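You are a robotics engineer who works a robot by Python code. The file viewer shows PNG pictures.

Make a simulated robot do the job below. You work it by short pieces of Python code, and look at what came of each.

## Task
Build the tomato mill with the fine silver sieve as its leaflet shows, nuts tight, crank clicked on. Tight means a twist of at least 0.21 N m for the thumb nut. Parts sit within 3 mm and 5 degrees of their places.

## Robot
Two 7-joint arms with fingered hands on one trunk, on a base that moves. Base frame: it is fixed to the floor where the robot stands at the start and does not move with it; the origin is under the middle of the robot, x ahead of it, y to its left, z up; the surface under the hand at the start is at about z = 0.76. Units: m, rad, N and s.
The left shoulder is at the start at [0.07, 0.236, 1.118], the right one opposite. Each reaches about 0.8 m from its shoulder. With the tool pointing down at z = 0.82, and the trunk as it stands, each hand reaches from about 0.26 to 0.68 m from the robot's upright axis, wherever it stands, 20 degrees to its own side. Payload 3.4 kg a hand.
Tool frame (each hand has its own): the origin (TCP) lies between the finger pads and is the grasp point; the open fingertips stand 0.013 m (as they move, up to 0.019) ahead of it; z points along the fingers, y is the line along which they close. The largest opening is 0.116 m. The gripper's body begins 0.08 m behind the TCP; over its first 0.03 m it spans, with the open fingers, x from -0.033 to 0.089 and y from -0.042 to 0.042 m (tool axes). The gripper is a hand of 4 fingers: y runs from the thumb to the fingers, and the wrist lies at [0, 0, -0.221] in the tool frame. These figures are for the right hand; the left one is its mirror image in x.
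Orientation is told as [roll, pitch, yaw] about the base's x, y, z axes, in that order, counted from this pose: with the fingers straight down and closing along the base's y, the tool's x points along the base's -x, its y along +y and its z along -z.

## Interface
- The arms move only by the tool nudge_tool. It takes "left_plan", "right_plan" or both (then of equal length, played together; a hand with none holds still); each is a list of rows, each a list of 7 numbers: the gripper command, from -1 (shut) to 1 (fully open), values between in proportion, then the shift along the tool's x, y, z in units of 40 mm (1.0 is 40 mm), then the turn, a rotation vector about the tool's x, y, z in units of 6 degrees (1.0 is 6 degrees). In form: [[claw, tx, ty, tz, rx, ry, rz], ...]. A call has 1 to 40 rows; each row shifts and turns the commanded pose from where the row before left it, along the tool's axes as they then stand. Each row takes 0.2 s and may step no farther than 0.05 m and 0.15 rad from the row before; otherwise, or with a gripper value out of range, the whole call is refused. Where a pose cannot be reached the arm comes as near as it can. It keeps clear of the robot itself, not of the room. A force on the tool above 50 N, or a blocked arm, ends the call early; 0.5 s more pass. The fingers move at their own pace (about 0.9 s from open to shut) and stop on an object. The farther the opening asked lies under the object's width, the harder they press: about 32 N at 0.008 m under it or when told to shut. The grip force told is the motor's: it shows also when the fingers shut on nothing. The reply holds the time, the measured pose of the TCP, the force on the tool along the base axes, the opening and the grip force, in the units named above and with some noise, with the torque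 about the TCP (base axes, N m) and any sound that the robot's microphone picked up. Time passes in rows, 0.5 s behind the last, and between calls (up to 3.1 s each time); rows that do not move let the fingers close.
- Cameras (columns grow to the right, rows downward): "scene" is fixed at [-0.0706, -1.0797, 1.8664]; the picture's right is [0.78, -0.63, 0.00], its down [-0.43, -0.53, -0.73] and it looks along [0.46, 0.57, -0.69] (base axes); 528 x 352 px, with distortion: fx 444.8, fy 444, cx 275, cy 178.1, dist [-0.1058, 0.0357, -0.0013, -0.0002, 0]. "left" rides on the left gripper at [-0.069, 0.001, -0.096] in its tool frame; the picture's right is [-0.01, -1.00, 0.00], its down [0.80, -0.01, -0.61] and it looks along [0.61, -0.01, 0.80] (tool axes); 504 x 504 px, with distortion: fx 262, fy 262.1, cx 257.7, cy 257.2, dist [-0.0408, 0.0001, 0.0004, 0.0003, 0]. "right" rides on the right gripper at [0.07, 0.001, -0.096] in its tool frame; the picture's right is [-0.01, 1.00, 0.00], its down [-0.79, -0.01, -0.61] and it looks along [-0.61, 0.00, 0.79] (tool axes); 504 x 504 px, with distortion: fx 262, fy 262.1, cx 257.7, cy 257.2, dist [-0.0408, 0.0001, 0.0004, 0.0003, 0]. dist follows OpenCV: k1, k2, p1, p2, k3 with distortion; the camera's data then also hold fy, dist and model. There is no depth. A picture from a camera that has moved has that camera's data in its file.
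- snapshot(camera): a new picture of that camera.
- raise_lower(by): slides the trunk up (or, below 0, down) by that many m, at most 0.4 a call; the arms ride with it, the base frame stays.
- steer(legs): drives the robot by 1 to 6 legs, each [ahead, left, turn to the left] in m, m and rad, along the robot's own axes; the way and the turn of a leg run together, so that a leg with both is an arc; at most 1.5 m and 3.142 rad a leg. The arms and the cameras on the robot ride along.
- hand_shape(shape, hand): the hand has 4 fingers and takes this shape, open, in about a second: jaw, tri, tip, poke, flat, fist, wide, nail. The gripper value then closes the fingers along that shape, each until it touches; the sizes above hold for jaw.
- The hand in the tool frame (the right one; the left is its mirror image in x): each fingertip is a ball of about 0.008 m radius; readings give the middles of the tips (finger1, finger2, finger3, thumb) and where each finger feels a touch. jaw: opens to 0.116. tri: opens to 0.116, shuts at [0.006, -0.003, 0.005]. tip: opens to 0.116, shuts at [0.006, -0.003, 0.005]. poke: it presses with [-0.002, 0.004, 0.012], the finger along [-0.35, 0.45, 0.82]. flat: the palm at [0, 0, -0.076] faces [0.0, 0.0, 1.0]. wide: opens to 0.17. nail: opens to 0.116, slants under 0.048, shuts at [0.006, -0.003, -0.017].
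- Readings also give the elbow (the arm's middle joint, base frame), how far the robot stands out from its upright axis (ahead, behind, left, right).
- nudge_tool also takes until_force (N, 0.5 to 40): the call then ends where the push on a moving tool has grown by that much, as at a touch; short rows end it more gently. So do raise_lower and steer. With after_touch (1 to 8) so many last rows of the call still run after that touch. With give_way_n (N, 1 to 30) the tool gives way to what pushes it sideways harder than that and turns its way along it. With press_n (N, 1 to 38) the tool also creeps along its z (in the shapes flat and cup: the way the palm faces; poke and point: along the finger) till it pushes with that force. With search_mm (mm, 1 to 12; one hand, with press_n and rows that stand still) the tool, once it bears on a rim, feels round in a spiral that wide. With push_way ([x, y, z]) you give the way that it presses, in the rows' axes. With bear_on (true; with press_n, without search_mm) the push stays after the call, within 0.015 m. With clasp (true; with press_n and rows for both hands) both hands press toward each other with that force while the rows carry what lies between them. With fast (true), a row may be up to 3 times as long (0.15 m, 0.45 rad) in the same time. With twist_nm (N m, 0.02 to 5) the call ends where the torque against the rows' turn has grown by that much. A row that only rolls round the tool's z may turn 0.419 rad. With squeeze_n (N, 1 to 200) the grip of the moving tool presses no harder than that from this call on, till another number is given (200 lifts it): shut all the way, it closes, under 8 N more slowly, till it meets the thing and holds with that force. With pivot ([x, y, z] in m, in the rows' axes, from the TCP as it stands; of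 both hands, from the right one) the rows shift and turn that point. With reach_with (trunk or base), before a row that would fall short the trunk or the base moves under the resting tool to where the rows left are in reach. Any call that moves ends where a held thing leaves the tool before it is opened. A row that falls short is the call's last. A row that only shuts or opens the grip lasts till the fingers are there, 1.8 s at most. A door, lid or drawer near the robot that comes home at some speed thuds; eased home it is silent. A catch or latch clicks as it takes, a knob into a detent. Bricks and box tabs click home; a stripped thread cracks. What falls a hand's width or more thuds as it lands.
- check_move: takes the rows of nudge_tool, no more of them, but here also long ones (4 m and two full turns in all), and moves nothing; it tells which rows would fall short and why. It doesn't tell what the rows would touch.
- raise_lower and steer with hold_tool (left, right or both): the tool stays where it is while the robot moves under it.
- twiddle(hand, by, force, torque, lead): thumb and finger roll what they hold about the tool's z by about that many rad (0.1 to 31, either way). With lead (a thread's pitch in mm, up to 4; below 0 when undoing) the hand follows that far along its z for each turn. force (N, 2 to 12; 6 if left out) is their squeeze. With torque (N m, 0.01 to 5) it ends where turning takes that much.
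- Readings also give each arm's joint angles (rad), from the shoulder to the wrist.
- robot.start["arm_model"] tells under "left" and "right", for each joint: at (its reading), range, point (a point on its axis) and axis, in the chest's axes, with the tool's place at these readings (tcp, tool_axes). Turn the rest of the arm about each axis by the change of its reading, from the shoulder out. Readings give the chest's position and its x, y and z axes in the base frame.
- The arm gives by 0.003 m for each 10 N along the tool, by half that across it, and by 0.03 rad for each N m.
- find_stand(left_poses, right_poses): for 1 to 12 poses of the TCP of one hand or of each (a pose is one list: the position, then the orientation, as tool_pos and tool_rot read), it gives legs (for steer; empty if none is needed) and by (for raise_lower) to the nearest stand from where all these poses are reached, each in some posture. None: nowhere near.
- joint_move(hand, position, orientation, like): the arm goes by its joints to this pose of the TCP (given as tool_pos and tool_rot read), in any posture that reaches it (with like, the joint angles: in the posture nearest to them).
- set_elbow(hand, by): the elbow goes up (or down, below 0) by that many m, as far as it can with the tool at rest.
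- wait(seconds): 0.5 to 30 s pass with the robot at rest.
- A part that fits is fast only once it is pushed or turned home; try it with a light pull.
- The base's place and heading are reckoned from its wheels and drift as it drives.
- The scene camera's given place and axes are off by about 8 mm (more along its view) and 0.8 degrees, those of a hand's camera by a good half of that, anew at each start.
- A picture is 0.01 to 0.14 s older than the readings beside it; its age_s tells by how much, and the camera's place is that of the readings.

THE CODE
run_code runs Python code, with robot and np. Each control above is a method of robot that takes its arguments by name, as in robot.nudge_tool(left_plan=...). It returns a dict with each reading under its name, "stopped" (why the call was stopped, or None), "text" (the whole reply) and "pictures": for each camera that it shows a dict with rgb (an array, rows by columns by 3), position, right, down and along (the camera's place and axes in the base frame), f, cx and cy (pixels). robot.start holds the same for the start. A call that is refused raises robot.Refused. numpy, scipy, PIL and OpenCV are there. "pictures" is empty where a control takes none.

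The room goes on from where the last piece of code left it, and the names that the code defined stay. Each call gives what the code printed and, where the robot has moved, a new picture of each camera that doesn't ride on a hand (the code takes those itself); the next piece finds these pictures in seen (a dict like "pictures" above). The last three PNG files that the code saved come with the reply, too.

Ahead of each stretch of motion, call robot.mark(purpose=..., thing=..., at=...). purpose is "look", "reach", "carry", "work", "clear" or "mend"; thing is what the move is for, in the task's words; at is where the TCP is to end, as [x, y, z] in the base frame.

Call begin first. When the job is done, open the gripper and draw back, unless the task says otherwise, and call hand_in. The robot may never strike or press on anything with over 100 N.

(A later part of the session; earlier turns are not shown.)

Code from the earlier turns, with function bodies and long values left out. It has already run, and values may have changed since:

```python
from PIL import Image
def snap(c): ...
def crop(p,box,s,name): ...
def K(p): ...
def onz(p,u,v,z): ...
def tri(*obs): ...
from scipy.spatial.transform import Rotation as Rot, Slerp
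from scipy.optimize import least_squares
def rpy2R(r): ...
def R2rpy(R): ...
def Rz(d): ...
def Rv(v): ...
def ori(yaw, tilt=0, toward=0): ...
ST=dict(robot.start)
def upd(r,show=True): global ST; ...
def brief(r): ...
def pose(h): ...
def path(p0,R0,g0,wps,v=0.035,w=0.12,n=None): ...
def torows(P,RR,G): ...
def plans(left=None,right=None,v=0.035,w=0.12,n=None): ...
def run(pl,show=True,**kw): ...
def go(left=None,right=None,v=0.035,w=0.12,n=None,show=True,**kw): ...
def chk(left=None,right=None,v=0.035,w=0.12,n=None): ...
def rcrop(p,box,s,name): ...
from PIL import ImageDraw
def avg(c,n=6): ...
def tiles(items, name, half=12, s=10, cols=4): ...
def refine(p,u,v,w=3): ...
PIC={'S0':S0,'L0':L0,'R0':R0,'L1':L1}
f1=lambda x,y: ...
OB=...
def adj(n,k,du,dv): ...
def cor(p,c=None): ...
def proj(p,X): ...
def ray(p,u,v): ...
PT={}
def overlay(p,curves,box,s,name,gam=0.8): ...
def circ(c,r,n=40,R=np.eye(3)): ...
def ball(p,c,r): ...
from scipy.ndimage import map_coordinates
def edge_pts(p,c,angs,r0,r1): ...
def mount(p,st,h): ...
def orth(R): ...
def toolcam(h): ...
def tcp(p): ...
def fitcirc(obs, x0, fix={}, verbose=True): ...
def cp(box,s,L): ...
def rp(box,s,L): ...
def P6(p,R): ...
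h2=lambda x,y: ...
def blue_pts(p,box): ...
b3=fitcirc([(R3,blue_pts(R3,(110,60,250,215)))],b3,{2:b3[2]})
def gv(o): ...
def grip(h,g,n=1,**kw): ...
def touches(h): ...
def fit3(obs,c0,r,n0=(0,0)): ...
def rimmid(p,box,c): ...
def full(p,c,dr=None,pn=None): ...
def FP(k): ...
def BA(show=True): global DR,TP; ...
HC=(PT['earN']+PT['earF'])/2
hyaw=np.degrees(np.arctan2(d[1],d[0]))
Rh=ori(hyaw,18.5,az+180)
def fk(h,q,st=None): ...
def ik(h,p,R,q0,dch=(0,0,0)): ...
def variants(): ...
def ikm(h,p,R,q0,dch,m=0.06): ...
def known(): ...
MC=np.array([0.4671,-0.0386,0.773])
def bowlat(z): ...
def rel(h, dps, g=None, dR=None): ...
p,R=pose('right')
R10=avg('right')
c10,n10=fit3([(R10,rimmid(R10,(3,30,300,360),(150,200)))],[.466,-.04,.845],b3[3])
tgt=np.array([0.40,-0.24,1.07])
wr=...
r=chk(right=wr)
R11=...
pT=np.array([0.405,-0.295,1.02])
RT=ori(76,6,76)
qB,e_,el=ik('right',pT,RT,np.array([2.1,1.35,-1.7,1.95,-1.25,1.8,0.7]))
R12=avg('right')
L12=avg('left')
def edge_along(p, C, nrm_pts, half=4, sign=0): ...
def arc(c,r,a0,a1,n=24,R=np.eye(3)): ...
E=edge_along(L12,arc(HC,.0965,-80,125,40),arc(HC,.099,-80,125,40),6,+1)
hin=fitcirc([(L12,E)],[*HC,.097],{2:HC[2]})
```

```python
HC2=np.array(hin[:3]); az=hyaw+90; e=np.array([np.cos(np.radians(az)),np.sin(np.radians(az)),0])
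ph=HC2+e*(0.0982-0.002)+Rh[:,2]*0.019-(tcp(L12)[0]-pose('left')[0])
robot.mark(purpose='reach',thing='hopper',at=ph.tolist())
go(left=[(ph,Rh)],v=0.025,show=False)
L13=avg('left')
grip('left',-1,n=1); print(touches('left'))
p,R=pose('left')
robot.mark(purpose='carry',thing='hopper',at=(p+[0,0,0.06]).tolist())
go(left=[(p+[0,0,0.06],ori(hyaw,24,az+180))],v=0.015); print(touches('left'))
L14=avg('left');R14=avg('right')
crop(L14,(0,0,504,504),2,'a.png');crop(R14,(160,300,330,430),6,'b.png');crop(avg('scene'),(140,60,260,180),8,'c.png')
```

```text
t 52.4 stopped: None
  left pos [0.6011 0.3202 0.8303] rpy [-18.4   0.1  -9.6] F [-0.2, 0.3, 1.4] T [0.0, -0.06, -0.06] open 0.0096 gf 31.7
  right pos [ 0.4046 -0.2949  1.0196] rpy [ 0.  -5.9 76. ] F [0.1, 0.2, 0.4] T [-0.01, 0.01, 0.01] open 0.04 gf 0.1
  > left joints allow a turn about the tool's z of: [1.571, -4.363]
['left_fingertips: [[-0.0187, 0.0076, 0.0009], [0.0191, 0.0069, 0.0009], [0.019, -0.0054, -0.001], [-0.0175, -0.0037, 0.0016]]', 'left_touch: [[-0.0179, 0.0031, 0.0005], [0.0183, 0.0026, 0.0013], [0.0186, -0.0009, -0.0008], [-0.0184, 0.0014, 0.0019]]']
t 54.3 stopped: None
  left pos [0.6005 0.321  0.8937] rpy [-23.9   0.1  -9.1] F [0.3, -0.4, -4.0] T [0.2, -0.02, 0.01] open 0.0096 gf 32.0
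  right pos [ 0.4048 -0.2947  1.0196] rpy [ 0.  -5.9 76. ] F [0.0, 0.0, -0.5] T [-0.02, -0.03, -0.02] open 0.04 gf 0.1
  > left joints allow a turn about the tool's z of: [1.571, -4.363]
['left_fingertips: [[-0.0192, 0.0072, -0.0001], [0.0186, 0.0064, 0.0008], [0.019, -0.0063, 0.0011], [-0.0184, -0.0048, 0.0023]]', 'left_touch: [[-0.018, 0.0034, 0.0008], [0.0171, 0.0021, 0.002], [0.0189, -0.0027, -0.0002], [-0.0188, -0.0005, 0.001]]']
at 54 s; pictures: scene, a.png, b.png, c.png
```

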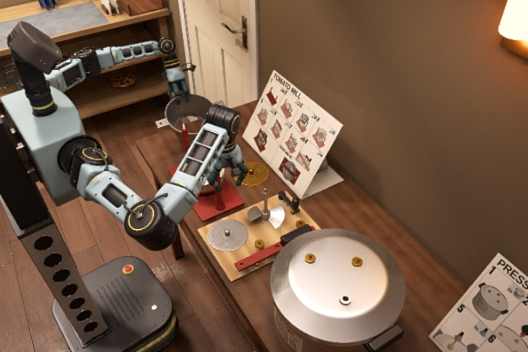

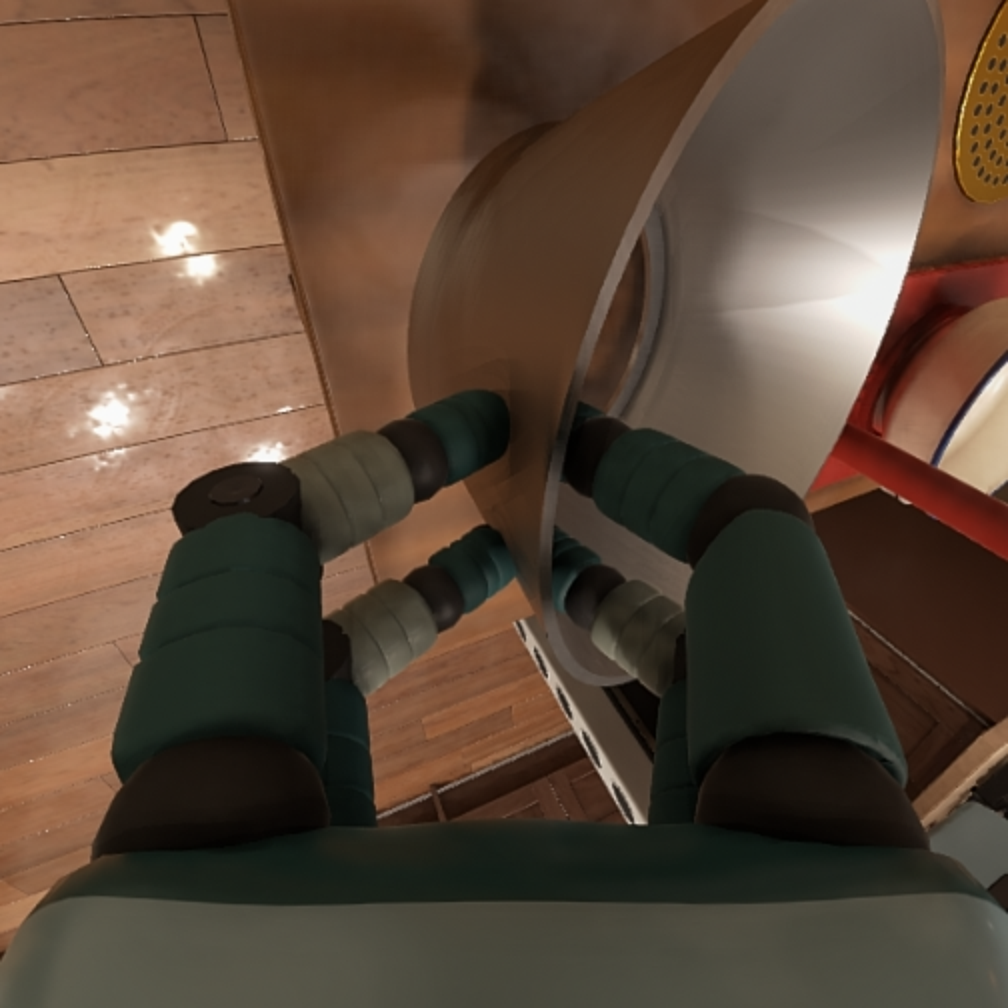

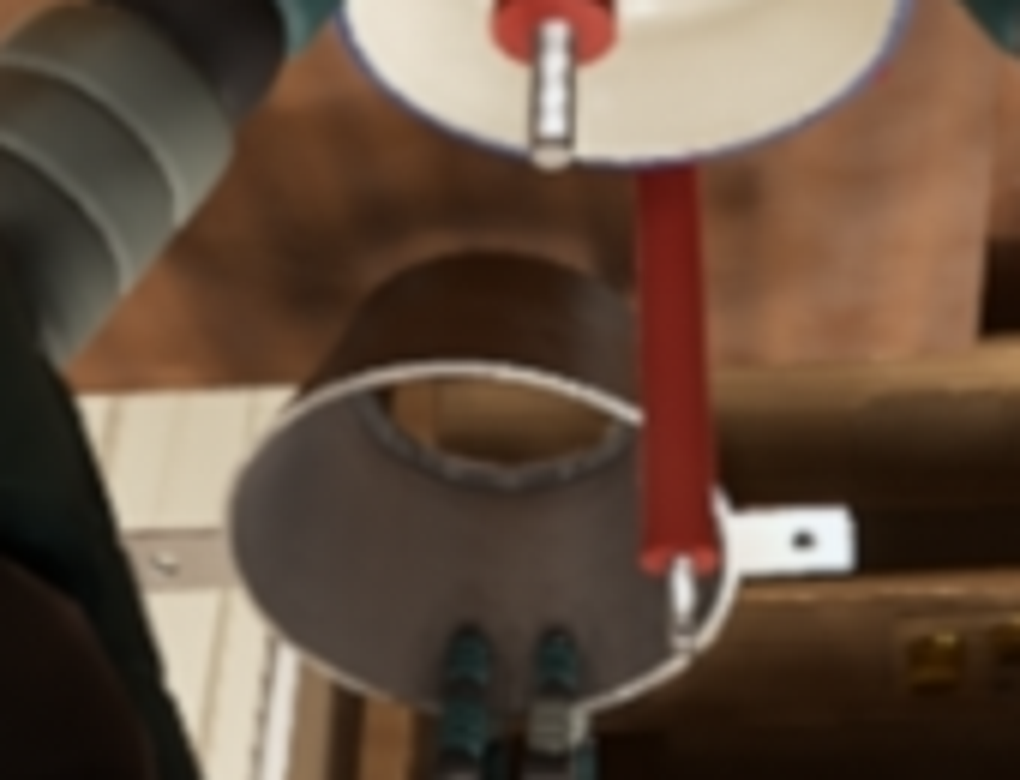

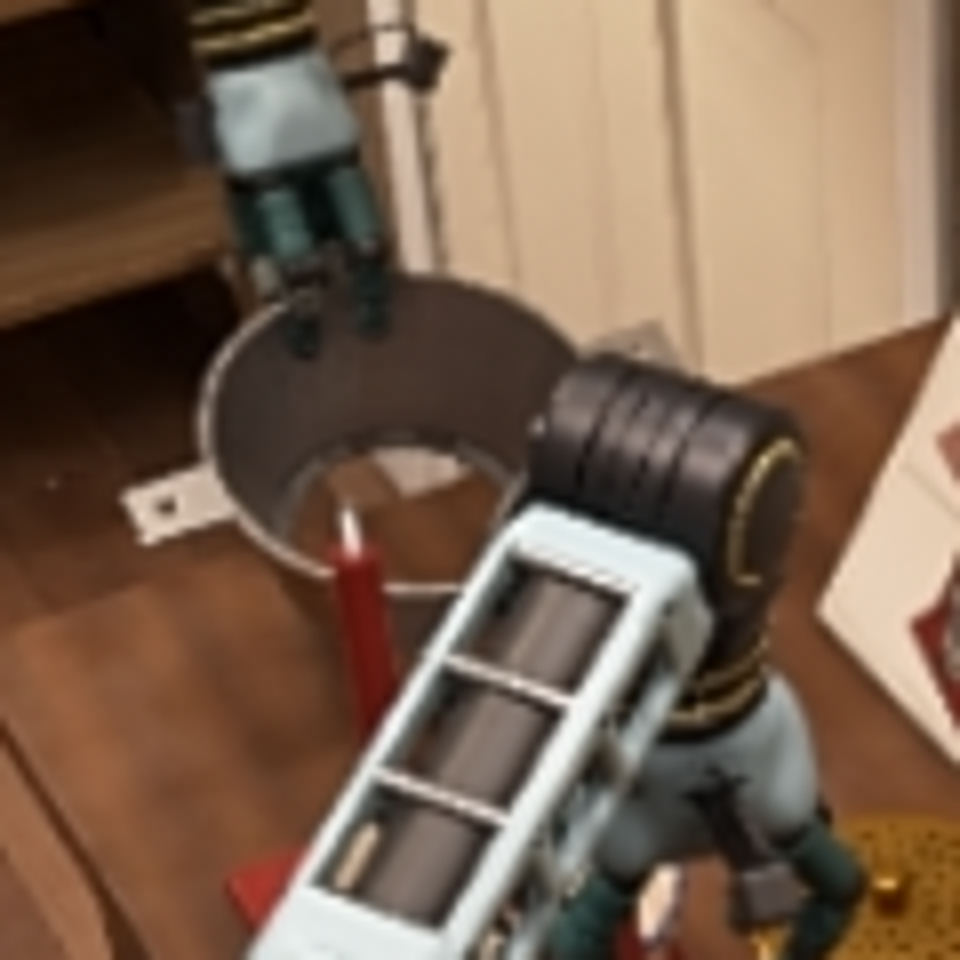

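```python
S14=avg('scene')
def fithop(circs,pts,x0,verbose=True):
    # pose: centre of rim top + rotvec; model x = ear axis. circs:[(pic,uvs,r,dz)], pts:[(pic,uv,xyz)]
    CC=[]
    for p,L,r,dz in circs:
        RY=[ray(cor(p),u,v) for u,v in L]; CC.append((np.array([a for a,b in RY]),np.array([b for a,b in RY]),r,dz))
    QQ=[(cor(p),np.array(uv),np.array(X)) for p,uv,X in pts]
    def res(x):
        R=Rv(x[3:]); out=[]
        for O,D,r,dz in CC:
            o=(O-x[:3])@R; d=D@R; s=(dz-o[:,2])/d[:,2]; X=o+d*s[:,None]; rr=np.hypot(X[:,0],X[:,1])
            tg=np.stack([-X[:,1],X[:,0],0*rr],1)/rr[:,None]; m=np.cross(tg,d); m/=np.linalg.norm(m,axis=1)[:,None]
            rad=np.stack([X[:,0],X[:,1],0*rr],1)/rr[:,None]
            out+=list((rr-r)*np.abs((m*rad).sum(1))/s*262/0.7)
        for q,uv,X in QQ: out+=list((proj(q,x[:3]+R@X)[0]-uv)/0.4)
        return np.array(out)
    s=least_squares(res,x0,loss='soft_l1',x_scale=[.001]*3+[.01]*3); x=s.x; R=Rv(x[3:])
    if verbose: print('c',x[:3],'euler',Rot.from_matrix(R).as_euler('xyz',degrees=True).round(2),'rms',np.std(res(x)).round(2),'pts',(res(x)[len(res(x))-2*len(QQ):]*.4).round(1))
    return x
EH=0.1255
x14=fithop([(L14,[h2(*a) for a in [(800,2),(740,70),(680,160),(630,260),(590,360),(563,450),(553,560),(560,630),(590,668)]],.0967,0),
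            (L14,[h2(*a) for a in [(944,50),(937,150),(912,250),(875,360),(828,460)]],.0997,0),
            (R14,cp((160,300),6,[(232,510),(280,420),(350,378),(460,366),(560,383),(635,416),(730,540),(700,645),(630,700),(380,698),(280,635)]),.0982,0)],
   [(R14,cp((160,300),6,[(803,540)])[0],[-EH,0,0]),(R14,cp((160,300),6,[(165,560)])[0],[EH,0,0]),(S14,cp((140,60),8,[(166,507)])[0],[-EH,0,0])],np.r_[.586,.23,.89,.2,0,-.16])
def hopcurves(x):
    R=Rv(x[3:]); c=x[:3]
    return [circ(c,.0967,60,R),circ(c+R@[0,0,-.0885],.0684,40,R),circ(c+R@[0,0,-.0885],.058,40,R),circ(c+R@[EH,0,0],.0052,10,R),circ(c-R@[EH,0,0],.0052,10,R)]
print('lowest',min(circ(x14[:3]+Rv(x14[3:])@[0,0,-.09],.071,40,Rv(x14[3:]))[:,2]))
overlay(L14,hopcurves(x14),(0,0,504,504),2,'a.png')
t,R=tcp(L14); print(R.T@(x14[:3]-t),R.T@Rv(x14[3:])[:,2])
```

```text
c [0.5888 0.2303 0.8866] euler [18.44  0.26 -7.23] rms 1.06 pts [ 0.6 -0.2 -0.3  0.  -0.1 -0.1]
lowest 0.7787697345225146
[-0.0025 -0.0794  0.0448] [-0.0124 -0.6744 -0.7382]
at 54 s; pictures: a.png
```

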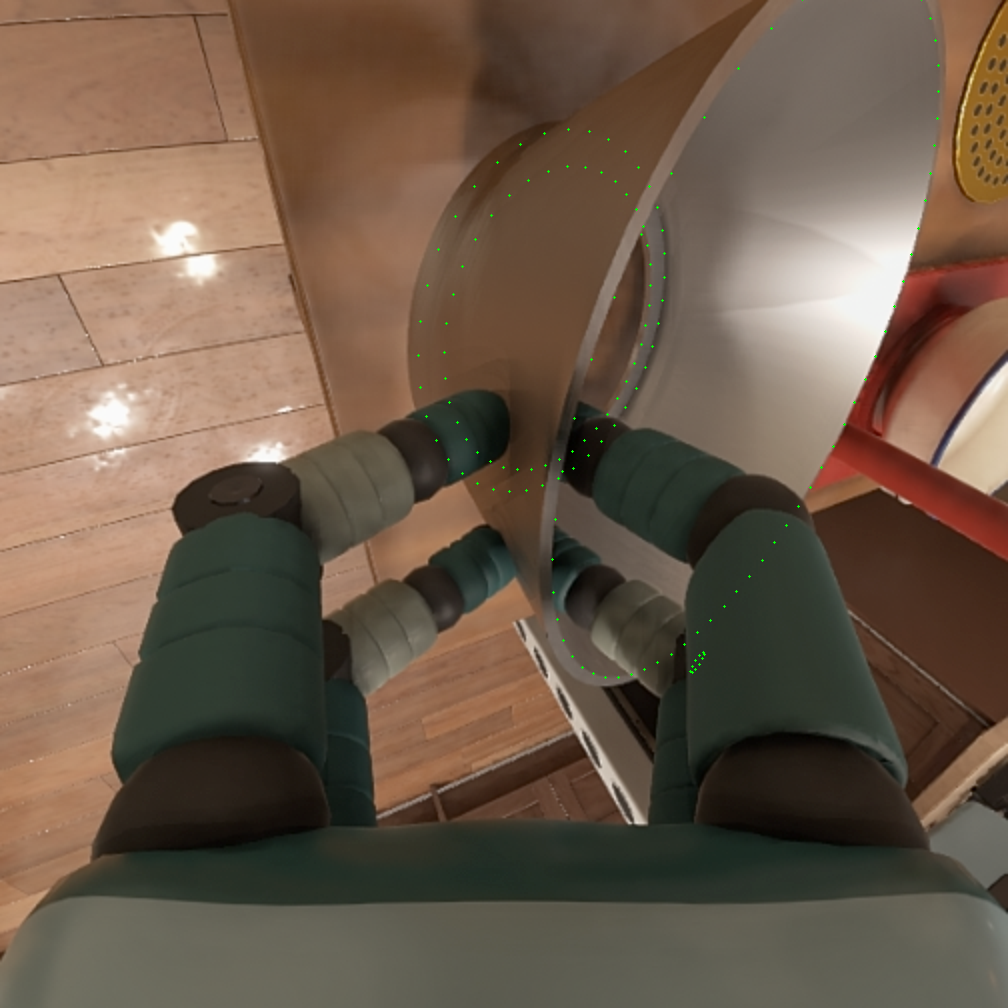

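```python
SL,SR=PT['studL'],PT['studR']; myaw=np.degrees(np.arctan2(*(SL-SR)[[1,0]])); print(myaw)
e2=np.array([np.cos(np.radians(myaw+90)),np.sin(np.radians(myaw+90)),0])
TL=47
Rp=ori(myaw,TL,myaw-90); pp=np.r_[MC[:2],0.928]+e2*0.089
for dx in (0,0.04,0.08):
    wl=[([0.60,0.32,1.0],ori(hyaw,40,hyaw-90)),([0.55,0.24,1.09],ori(hyaw+20,TL,hyaw-70)),(pp+[dx,0.03,0.16],ori(myaw-8,TL,myaw-98)),(pp+[dx,0,0.11],Rp),(pp+[dx,0,0],Rp)]
    chk(left=wl,n=38)
    q=np.array(ST['left_joint angles'])
    for w_ in wl: q,e_,el=ik('left',np.array(w_[0]),w_[1],q)
    print(q.round(2),el,fk('left',q)[2][5])
```

```text
83.14749041799749
38 rows: every row is in reach
left fingertips at the last pose, as now bent (base frame): [[0.377, -0.009, 0.923], [0.373, -0.046, 0.924], [0.383, -0.047, 0.933], [0.387, -0.01, 0.93]]
[ 1.63 -0.18 -1.72  1.98 -2.32  1.78  2.02] [0.359  0.2565 1.1308] [ 0.2179 -0.0088  1.0791]
38 rows: every row is in reach
left fingertips at the last pose, as now bent (base frame): [[0.417, -0.009, 0.923], [0.413, -0.046, 0.924], [0.423, -0.047, 0.933], [0.427, -0.01, 0.931]]
[ 1.55 -0.11 -1.69  1.91 -2.41  1.74  1.87] [0.3638 0.2753 1.1113] [ 0.2579 -0.0088  1.0791]
38 rows: every row is in reach
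left fingertips at the last pose, as now bent (base frame): [[0.457, -0.008, 0.923], [0.453, -0.046, 0.924], [0.463, -0.047, 0.933], [0.466, -0.009, 0.931]]
[ 1.5  -0.07 -1.66  1.82 -2.46  1.67  1.75] [0.3655 0.2878 1.0996] [ 0.2979 -0.0088  1.0791]
at 54 s; pictures: scene
```

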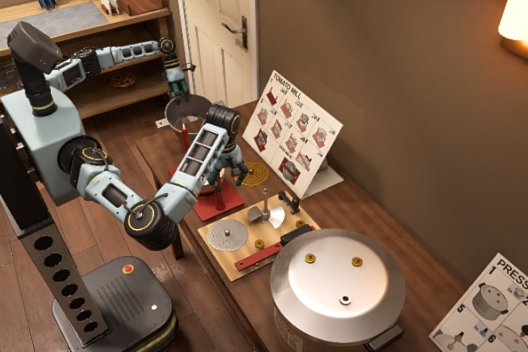

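```python
wl=[([0.598,0.315,0.98],ori(hyaw,42,hyaw-90)),([0.575,0.285,1.07],ori(hyaw+10,TL,hyaw-80))]
robot.mark(purpose='carry',thing='hopper',at=[0.575,0.285,1.07])
go(left=wl,v=0.022,w=0.07); print(touches('left'))
L15=avg('left');R15=avg('right');S15=avg('scene')
def carried(x,La,Lb):
    ta,Ra=tcp(La);tb,Rb_=tcp(Lb); D=Rb_@Ra.T
    return np.r_[tb+D@(x[:3]-ta),Rot.from_matrix(D@Rv(x[3:])).as_rotvec()]
x15=carried(x14,L14,L15)
overlay(L15,hopcurves(x15),(0,0,504,504),2,'a.png');overlay(S15,hopcurves(x15),(130,20,270,160),7,'b.png')
```

```text
t 57.0 stopped: None
  left pos [0.5746 0.2859 1.0687] rpy [-47.2  -0.1   0.6] F [0.4, -0.9, -3.3] T [0.28, 0.03, 0.02] open 0.0097 gf 32.3
  right pos [ 0.4047 -0.2947  1.0196] rpy [ 0.  -5.9 76. ] F [-0.4, 0.8, 0.1] T [0.0, 0.02, 0.0] open 0.04 gf 0.1
  > left joints allow a turn about the tool's z of: [1.92, -4.189]
['left_fingertips: [[-0.0192, 0.0072, -0.0001], [0.0186, 0.0064, 0.0008], [0.019, -0.0063, 0.0011], [-0.0177, -0.0049, 0.0017]]', 'left_touch: [[-0.0177, 0.0027, 0.0022], [0.0173, 0.0028, 0.0034], [0.0189, -0.0033, -0.0015], [-0.0183, -0.0011, -0.0008]]']
at 57 s; pictures: scene, a.png, b.png
```

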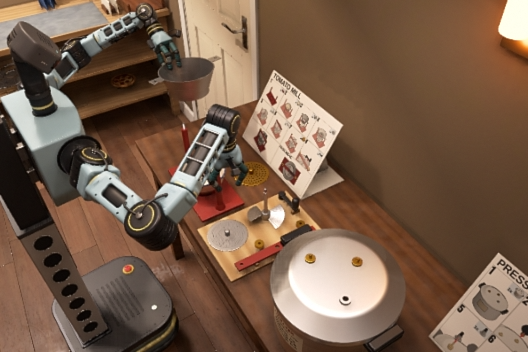

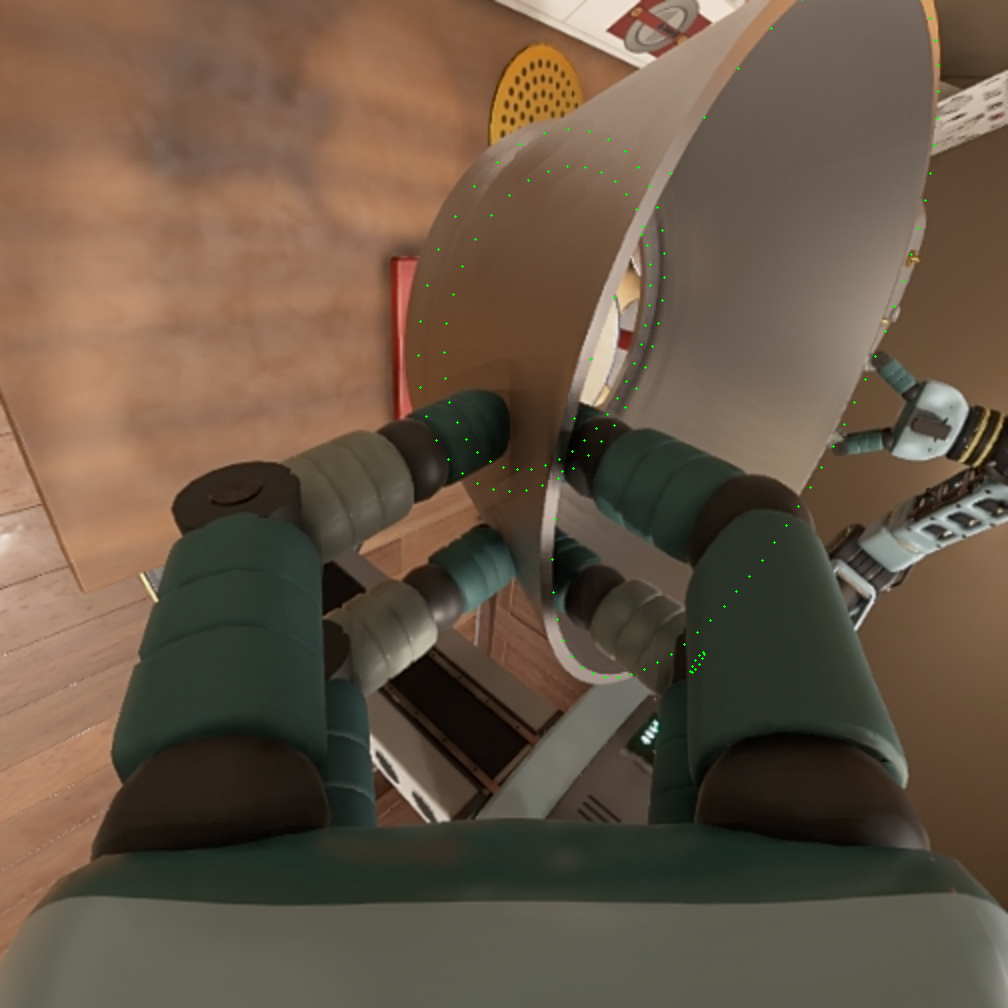

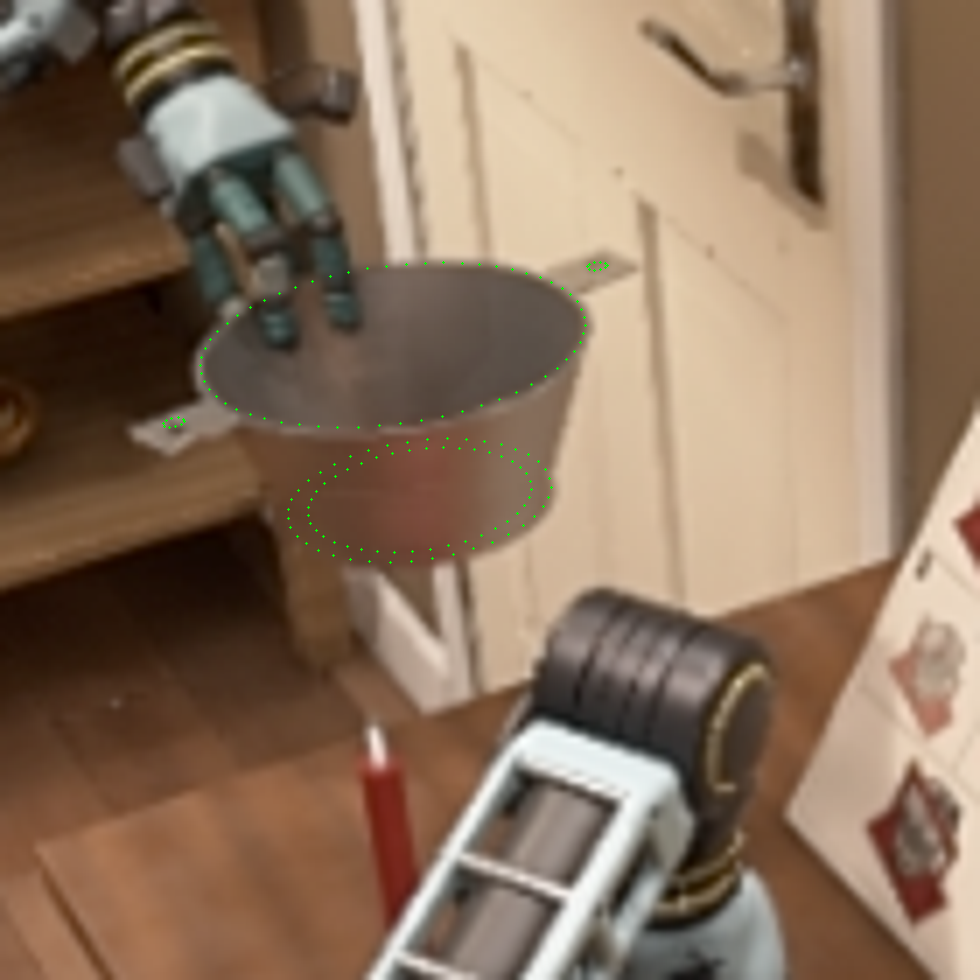

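```python
t,R=tcp(L14); hc_t=R.T@(x14[:3]-t); hR_t=R.T@Rv(x14[3:])
extra=Rv(np.array([-1,0,0])*np.radians(1.2))   # a little more droop, about the pinch line
hc_t=extra@hc_t; hR_t=extra@hR_t; print(hR_t[:,2])
SM=(SL+SR)/2
def hopat(c,yaw=myaw):
    R=Rz(yaw)@hR_t.T; return np.array(c)-R@hc_t,R
wl=[hopat([0.53,0.10,1.095],35),hopat([0.475,-0.02,1.085],75),hopat([SM[0],SM[1],1.045]),hopat([SM[0],SM[1],0.992])]
print(wl[-1][0],np.degrees(R2rpy(wl[-1][1])))
r=chk(left=wl,v=0.022,w=0.08)
if 'every row' in r['text']:
    robot.mark(purpose='carry',thing='hopper',at=wl[-1][0].tolist())
    go(left=wl,v=0.022,w=0.08); print(touches('left'))
    L16=avg('left');R16=avg('right');S16=avg('scene')
    t,R=tcp(L16); x16=np.r_[t+R@hc_t,Rot.from_matrix(R@hR_t).as_rotvec()]; print(x16)
    overlay(L16,hopcurves(x16),(0,0,504,504),2,'a.png');overlay(R16,hopcurves(x16),(160,270,360,460),5,'b.png');overlay(S16,hopcurves(x16),(150,90,270,210),8,'c.png')
```

```text
[-0.0124 -0.6897 -0.7239]
[ 0.3781 -0.0277  0.9715] [-43.6139  -0.7122  81.4171]
26 rows: every row is in reach
left fingertips at the last pose, as now bent (base frame): [[0.377, -0.009, 0.968], [0.372, -0.046, 0.968], [0.382, -0.048, 0.976], [0.386, -0.011, 0.975]]
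t 62.8 stopped: None
  left pos [ 0.3794 -0.0287  0.9717] rpy [-43.7  -0.7  81. ] F [-0.7, 0.0, -2.8] T [0.04, 0.26, 0.0] open 0.0097 gf 31.8
  right pos [ 0.4053 -0.2956  1.0182] rpy [ 0.  -5.9 76. ] F [0.2, -0.5, -0.1] T [-0.04, 0.0, 0.0] open 0.04 gf 0.1
  > left joints allow a turn about the tool's z of: [5.061, -1.222]
['left_fingertips: [[-0.0188, 0.0083, 0.0008], [0.0194, 0.0068, 0.0005], [0.0192, -0.0075, 0.0004], [-0.0189, -0.0039, 0.0014]]', 'left_touch: [[-0.0175, 0.0043, 0.0022], [0.0171, 0.0027, 0.0031], [0.0192, -0.003, -0.0018], [-0.0183, -0.0008, -0.0002]]']
[ 0.4668 -0.0401  0.9932 -0.0009  0.0013  1.4455]
at 63 s; pictures: scene, a.png, b.png, c.png
```

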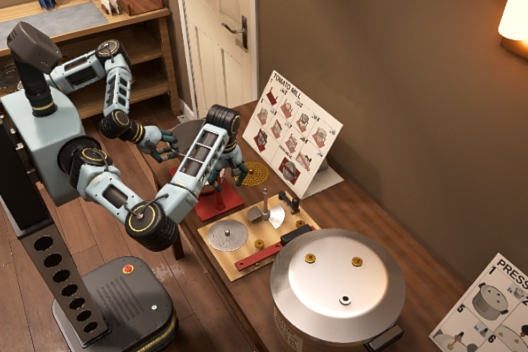

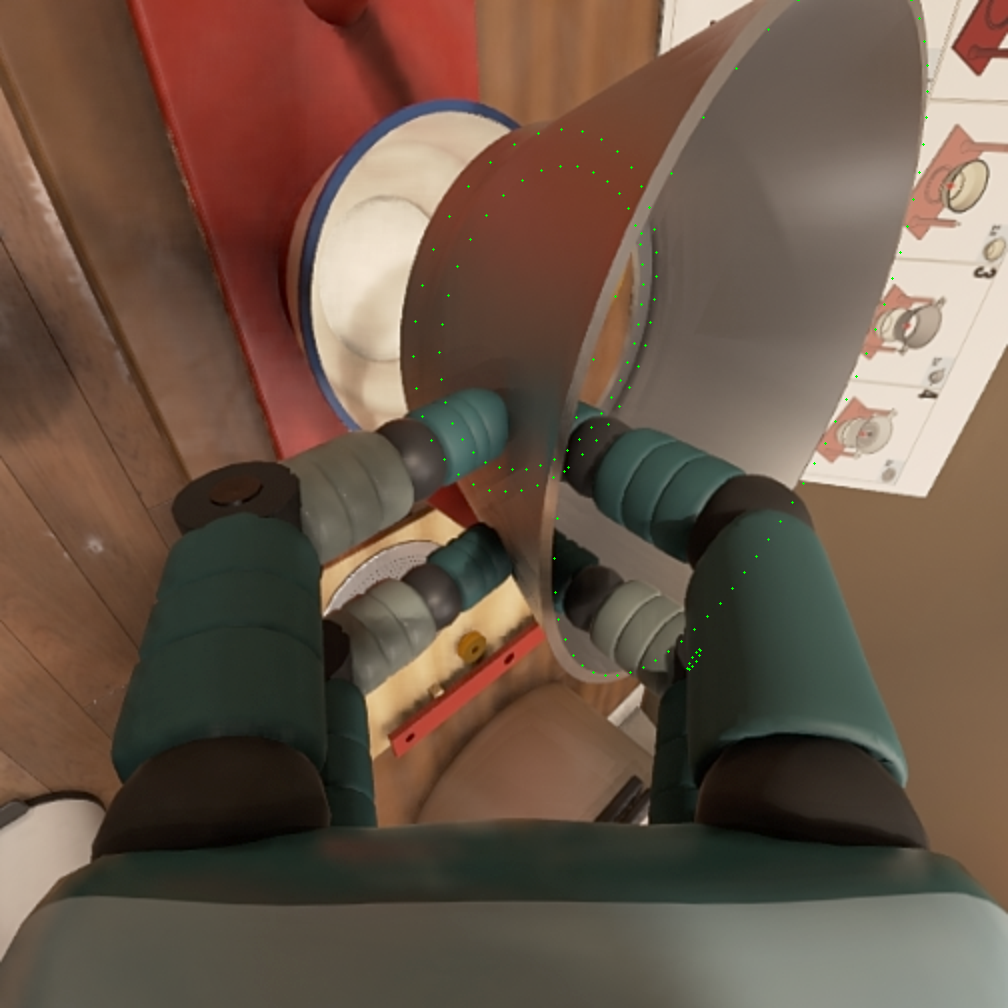

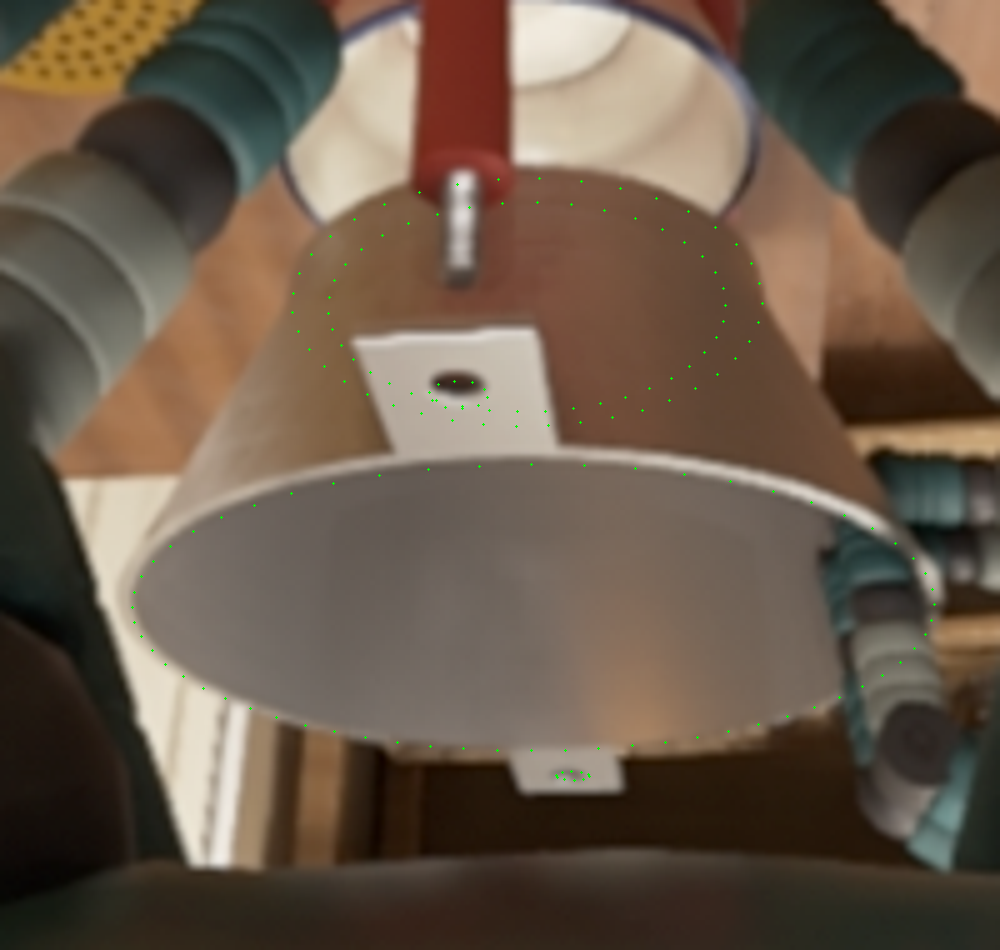

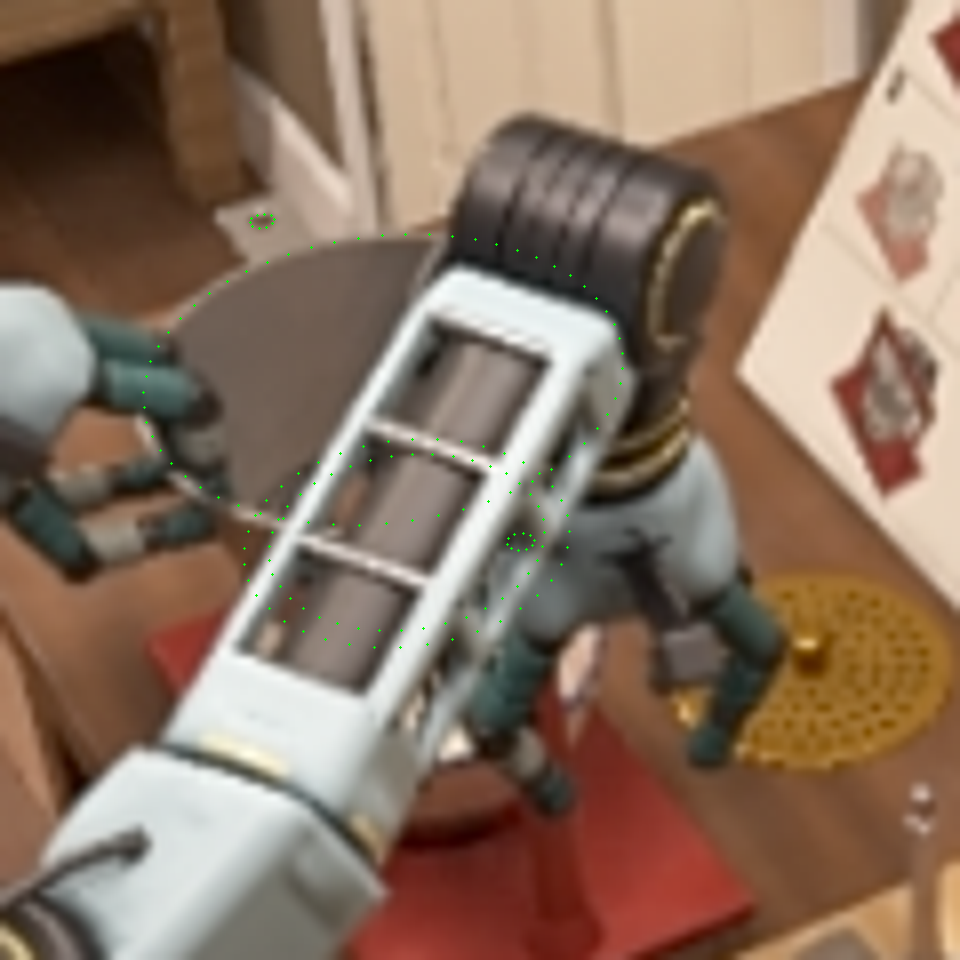

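```python
PIC.update(R11=R11,R12=R12,R16=R16,L16=L16)
def guess(k,names): return {n:tuple(proj(FP(k),PT[n])[0]) for n in names}
G={'R11':guess('R11',['studR','studL','nut1','nut2','knob','shaft','boardNL','boardFL','baseNR','leafBR']),
   'R12':guess('R12',['studR','studL','nut1','nut2','knob','shaft','boardNL','bh3','baseNR','leafBR']),
   'R16':guess('R16',['studR','nut1','nut2','knob','shaft','boardNL','bh3','baseNR','leafBR']),
   'L16':guess('L16',['nut1','bh1','bh2','leafTR'])}
it=[(PIC[k],*uv,n+' '+k) for k in G for n,uv in G[k].items()]
tiles(it[:20],'a.png',cols=5,half=10);tiles(it[20:],'b.png',cols=5,half=10)
```

```text
at 63 s; pictures: a.png, b.png
```

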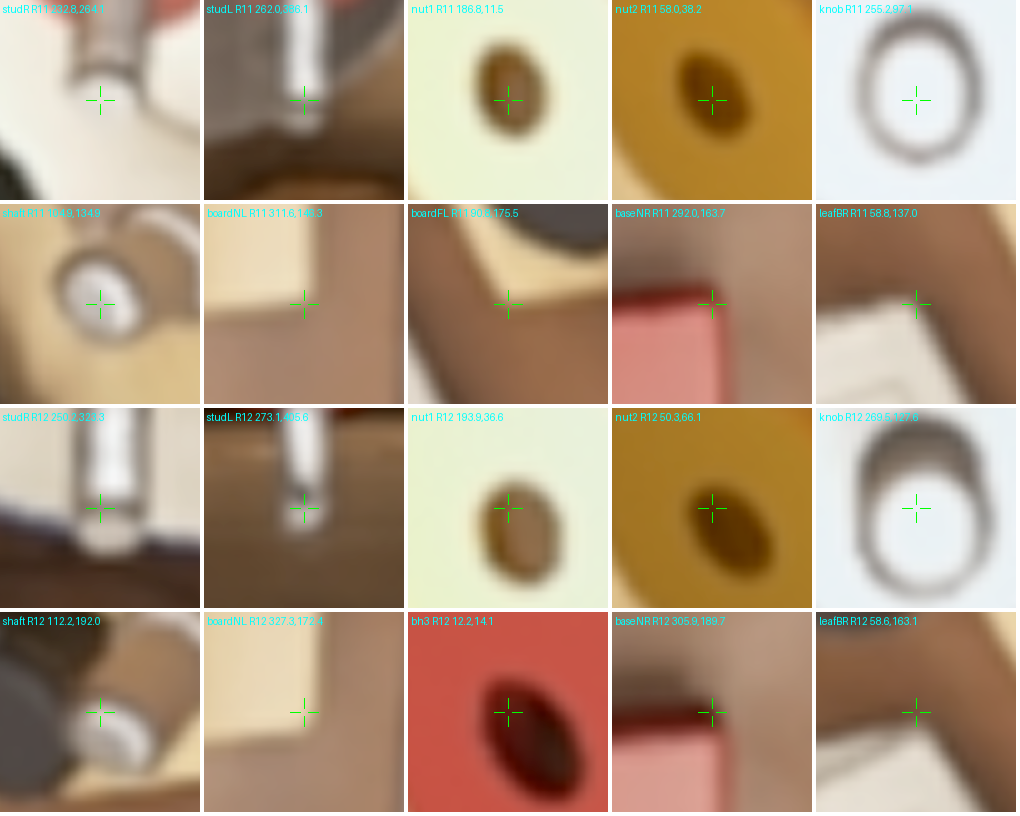

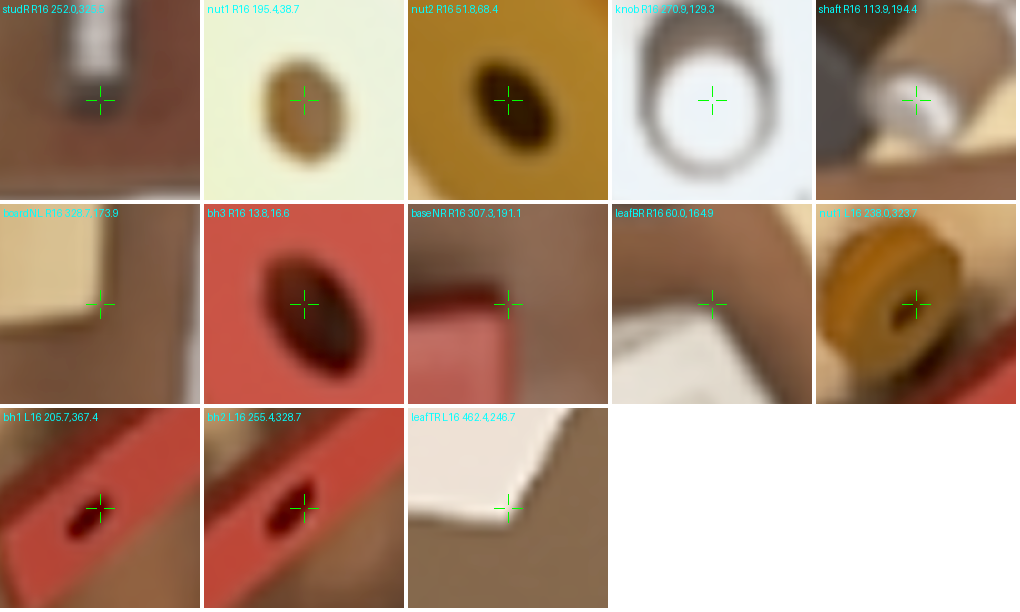

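```python
OFF={'R11':{'studR':(.9,-.6),'studL':(0,2.0),'nut1':(.3,-.9),'nut2':(.2,-.5),'knob':(.3,-.5),'shaft':(-.1,-.6),'boardNL':(.8,.3),'boardFL':(-.1,.4),'baseNR':(.6,-.3),'leafBR':(.1,-.7)},
'R12':{'studR':(.8,2.5),'studL':(0,.8),'nut1':(1.2,2.5),'nut2':(1.9,2.4),'knob':(.8,2.1),'shaft':(1.2,2.5),'boardNL':(1.0,2.2),'bh3':(2.4,2.8),'baseNR':(.9,1.7),'leafBR':(1.0,1.3)},
'R16':{'studR':(-.4,.4),'nut1':(0,1.1),'nut2':(.5,.8),'knob':(-.4,.9),'shaft':(-.5,.9),'boardNL':(0,1.2),'bh3':(1.0,1.3),'baseNR':(-.5,.7),'leafBR':(-.3,-.1)},
'L16':{'nut1':(-1.2,.9),'bh1':(-1.0,.9),'bh2':(-1.3,.1),'leafTR':(.1,1.6)}}
for k in OFF:
    for n,d in OFF[k].items(): OB[n][k]=(G[k][n][0]+d[0],G[k][n][1]+d[1])
OB['earN']['R11']=h2(573,739);OB['earF']['R11']=h2(359,747)
PNS=(0.0012,0.002)
BA()
print(np.linalg.norm(PT['studL']-PT['studR']),np.linalg.norm(PT['earF']-PT['earN']),np.linalg.norm(PT['bh1']-PT['bh3']))
tiles([(R16,251.3,346.5,'earR'),(R16,273.5,424.5,'earL'),(R16,230.5,338,'c1'),(R16,266.8,335,'c2'),(R16,263.5,428.3,'c3'),(R16,284.5,428,'c4'),(S16,182.2,117,'earL S'),(R11,*OB['earN']['R11'],'N')],'a.png',half=10,s=12)
```

```text
tips [0.0006 0.0007 0.008 ] drift [0.0011 0.0015 0.0022] cost 50.86307658592659
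scene [ 0.0046 -0.0036 -0.0025  0.0077  0.0088 -0.0022] +- [0.004  0.0041 0.0036 0.0027 0.0027 0.0024]
left [ 0.0013 -0.     -0.003  -0.0002  0.0007  0.0018] +- [0.0003 0.0008 0.001  0.0015 0.0016 0.0014]
right [-0.0055 -0.0032 -0.0007 -0.0003 -0.0005 -0.0088] +- [0.0004 0.0008 0.001  0.0015 0.0019 0.0014]
{'L0': [1.0, 1.7, 0.0, -1.0, 0.4, 1.3], 'R0': [0.2, 0.4, -0.0, 0.6, 1.0, 1.2], 'L1': [0.5, 0.0, -0.3, 0.0, 0.5, 0.3], 'L2': [0.3, 0.4, 0.1, 0.0, -0.3, -1.4], 'R2': [-0.3, 0.8, 0.1, -0.2, 0.2, 0.3], 'R6': [1.0, -0.5, 0.9, -0.2, 0.4, -0.9], 'L6': [0.0, 0.4, 0.2, 0.5, -0.3, 1.6], 'R11': [-0.0, 0.5, 1.3, 0.3, -0.2, 0.2], 'R12': [0.0, -1.8, -0.4, -0.5, -1.1, -1.1], 'R16': [0.9, -0.1, -0.3, 0.3, 0.6, -0.9], 'L16': [0.9, -0.2, 0.2, 0.0, 0.8, -1.4]}
leafBL [0.7451 0.119  0.7644] {'S0': [0.1, 0.0], 'L1': [0.0, 0.1], 'L6': [-0.0, -0.1]}
leafBR [ 0.6947 -0.3002  0.7631] {'S0': [0.0, 0.0], 'L1': [-0.1, 0.1], 'R0': [-0.1, -0.0], 'R2': [-0.2, -0.3], 'R11': [-0.2, 0.2], 'R12': [0.1, -0.1], 'R16': [0.1, 0.2]}
gold [ 0.6447 -0.0804  0.7756] {'S0': [0.3, -0.2], 'L1': [-0.0, -0.1]}
boardFL [ 0.6788 -0.2368  0.7689] {'S0': [-0.3, -0.1], 'L1': [0.1, 0.0], 'R2': [-0.1, 0.3], 'R11': [0.1, -0.3]}
boardNL [ 0.3376 -0.1952  0.7696] {'S0': [-0.4, -0.1], 'R0': [0.4, -0.1], 'L0': [0.3, 0.1], 'R6': [0.1, 0.1], 'R11': [-0.1, -0.3], 'R12': [-0.2, -0.0], 'R16': [-0.3, -0.1]}
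boardNR [ 0.3093 -0.4288  0.7699] {'S0': [-0.2, -0.0], 'R0': [-0.2, 0.1], 'L0': [-0.1, 0.0]}
knob [ 0.4012 -0.2776  0.7898] {'S0': [0.1, -0.7], 'R0': [-0.5, -0.1], 'L0': [-0.2, 0.2], 'R2': [-0.2, 0.1], 'R11': [0.2, 0.0], 'R12': [0.0, 0.1], 'R16': [0.0, 0.0]}
nut1 [ 0.4533 -0.3768  0.7848] {'S0': [-0.1, -0.2], 'R0': [-0.2, -0.2], 'L0': [0.0, -0.1], 'R2': [-0.0, 0.0], 'R11': [0.1, 0.1], 'R12': [0.1, 0.0], 'R16': [-0.1, -0.1], 'L16': [0.3, -0.0]}
nut2 [ 0.6071 -0.3956  0.7853] {'S0': [0.1, 0.2], 'R0': [0.2, 0.3], 'R2': [0.2, -0.3], 'R6': [0.1, 0.1], 'R11': [0.1, -0.0], 'R12': [-0.1, -0.1], 'R16': [-0.1, 0.0]}
shaft [ 0.5439 -0.2942  0.902 ] {'S0': [0.3, 0.2], 'R0': [-0.1, 0.1], 'L0': [0.1, 0.1], 'R2': [-0.1, 0.3], 'R6': [0.0, 0.1], 'R11': [0.0, 0.0], 'R12': [0.0, 0.0], 'R16': [0.2, -0.1]}
bh1 [ 0.3614 -0.4103  0.7902] {'S0': [0.3, 0.0], 'R0': [0.2, -0.1], 'L0': [0.1, 0.0], 'L16': [-0.1, 0.0]}
bh2 [ 0.4857 -0.4262  0.79  ] {'S0': [0.1, 0.4], 'R0': [-0.0, -0.0], 'R2': [0.1, 0.1], 'L16': [0.1, 0.2]}
baseNR [ 0.3697 -0.1784  0.773 ] {'S0': [0.2, 0.4], 'R0': [0.2, 0.6], 'L0': [-0.1, -0.1], 'R2': [0.2, -0.3], 'L2': [0.2, -0.0], 'R6': [-0.0, -0.3], 'R11': [-0.0, 0.1], 'R12': [-0.2, 0.1], 'R16': [0.2, 0.1]}
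baseFR [ 0.5253 -0.1971  0.7734] {'S0': [0.1, -0.2], 'R0': [-0.2, -0.2], 'L0': [-0.1, 0.2], 'S2': [-0.3, 0.1], 'R6': [-0.3, 0.1]}
hub [ 0.6463 -0.2553  0.7866] {'S0': [-0.2, 0.1], 'L1': [0.0, -0.0], 'R2': [-0.1, 0.1]}
bh3 [ 0.6108 -0.4418  0.7883] {'R2': [0.2, 0.0], 'R0': [0.1, -0.2], 'R12': [-0.1, 0.0], 'R16': [-0.1, -0.1]}
boardFR [ 0.6476 -0.4706  0.7727] {'R2': [-0.1, -0.1], 'R0': [0.2, -0.0]}
leafTR [ 0.8461 -0.3193  1.0253] {'S0': [0.0, -0.0], 'L2': [-0.1, 0.1], 'L16': [-0.1, -0.1]}
baseNL [0.4066 0.1185 0.7728] {'L2': [-0.4, 0.0], 'L0': [-0.1, -0.7], 'L6': [0.2, -0.4]}
baseFL [0.5614 0.0962 0.778 ] {'L0': [-0.0, 0.0], 'S2': [-0.0, -0.2], 'R6': [-0.0, -0.1]}
earN [0.4633 0.2525 0.8497] {'L2': [0.2, -0.1], 'L0': [0.0, -0.1], 'S1': [-0.0, 0.4], 'L6': [-0.2, 0.1], 'R11': [-0.0, 0.3]}
earNc [0.444  0.2394 0.8497] {'L2': [0.0, 0.0], 'L0': [0.1, 0.4], 'L6': [0.1, 0.2]}
studL [0.481  0.0858 0.9666] {'L2': [0.0, 0.3], 'L0': [-0.1, -0.0], 'L6': [-0.0, 0.0], 'R11': [0.2, -1.4], 'R12': [0.2, 0.4]}
studR [ 0.4504 -0.1639  0.9688] {'L0': [0.1, 0.0], 'S2': [-0.2, -0.1], 'R6': [0.1, -0.0], 'R11': [-0.2, 0.4], 'R12': [0.1, -0.5], 'R16': [-0.0, 0.1]}
earF [0.7108 0.2115 0.85  ] {'L2': [0.1, -0.2], 'L6': [-0.0, -0.1], 'R11': [-0.2, 0.2]}
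earFc [0.7239 0.1936 0.8509] {'L2': [-0.0, -0.1], 'L1': [0.0, -0.0], 'L6': [0.0, 0.1]}
0.2516206389125914 0.2509037879087014 0.2513764021335215
at 63 s; pictures: a.png
```

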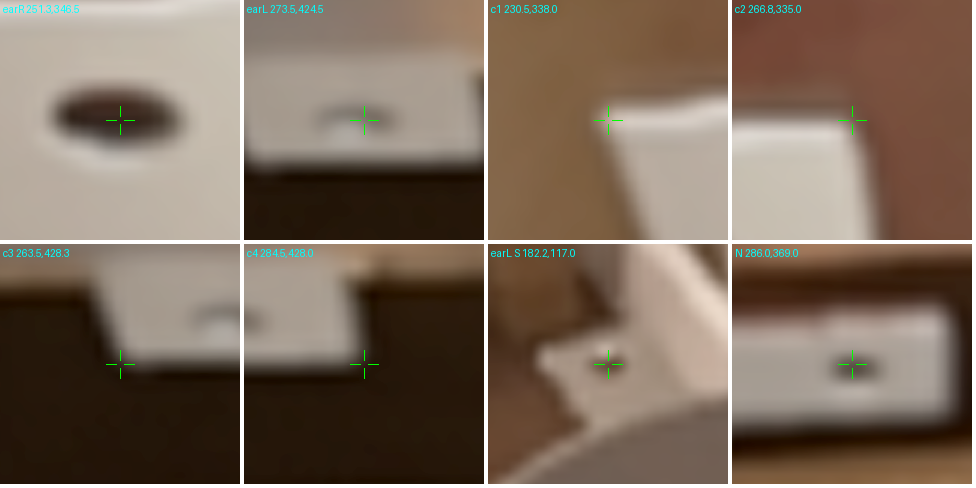

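```python
_cor=cor
def cor(p,c=None):
    if p.get('fixed'): return p
    return _cor(p,c)
def FX(k): q=FP(k); q['fixed']=True; return q
r16,l16=FX('R16'),FX('L16')
pts=[(r16,(251.1,347.0),[-EH,0,0]),(r16,(272.9,425.0),[EH,0,0]),(S16,(182.0,116.8),[EH,0,0])]
x=x16.copy(); x[2]-=0.001
for it_ in range(3):
    Rr=Rv(x[3:])
    def ed(p,r,a0,a1,sg,n=20,half=3): return edge_along(p,arc(x[:3],r,a0,a1,n,Rr),arc(x[:3],r+.002,a0,a1,n,Rr),half,sg)
    E1=ed(r16,.0967,120,290,+1,40,2.5); E1b=ed(r16,.0997,200,260,-1,12,2.5)
    E2=ed(l16,.0967,30,150,+1,30,5); E3=ed(l16,.0997,-100,-10,+1,25,5)
    x=fithop([(r16,E1,.0967,0),(r16,E1b,.0997,0),(l16,E2,.0967,0),(l16,E3,.0997,0)],pts,x)
Rr=Rv(x[3:]); print('holeR-stud',x[:3]-Rr[:,0]*EH-PT['studR'],'holeL-stud',x[:3]+Rr[:,0]*EH-PT['studL'])
def ovl(p,curves,E,box,s,name):
    overlay(p,curves,box,s,name); im=Image.open(name); d=ImageDraw.Draw(im)
    for u,v in E: X,Y=(u+.5-box[0])*s,(v+.5-box[1])*s; d.ellipse([X-1.5,Y-1.5,X+1.5,Y+1.5],fill=(255,0,255))
    im.save(name)
ovl(r16,hopcurves(x),E1+E1b,(175,290,355,440),6,'a.png');ovl(l16,hopcurves(x),E2+E3,(190,0,490,360),3,'b.png')
x16f=x.copy()
```

```text
c [ 0.4677 -0.0393  0.9917] euler [ 0.72 -0.56 82.3 ] rms 1.14 pts [-0.4  0.1 -0.8  0.6  0.8 -0. ]
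c [ 0.4676 -0.0392  0.9915] euler [ 0.86 -0.67 82.33] rms 0.79 pts [-0.5 -0.3 -0.7  0.7  0.7 -0.1]
c [ 0.4676 -0.0391  0.9915] euler [ 0.89 -0.7  82.36] rms 0.75 pts [-0.5 -0.3 -0.7  0.7  0.7 -0.1]
holeR-stud [0.0005 0.0005 0.0212] holeL-stud [ 0.0033 -0.0005  0.0265]
at 63 s; pictures: a.png, b.png
```

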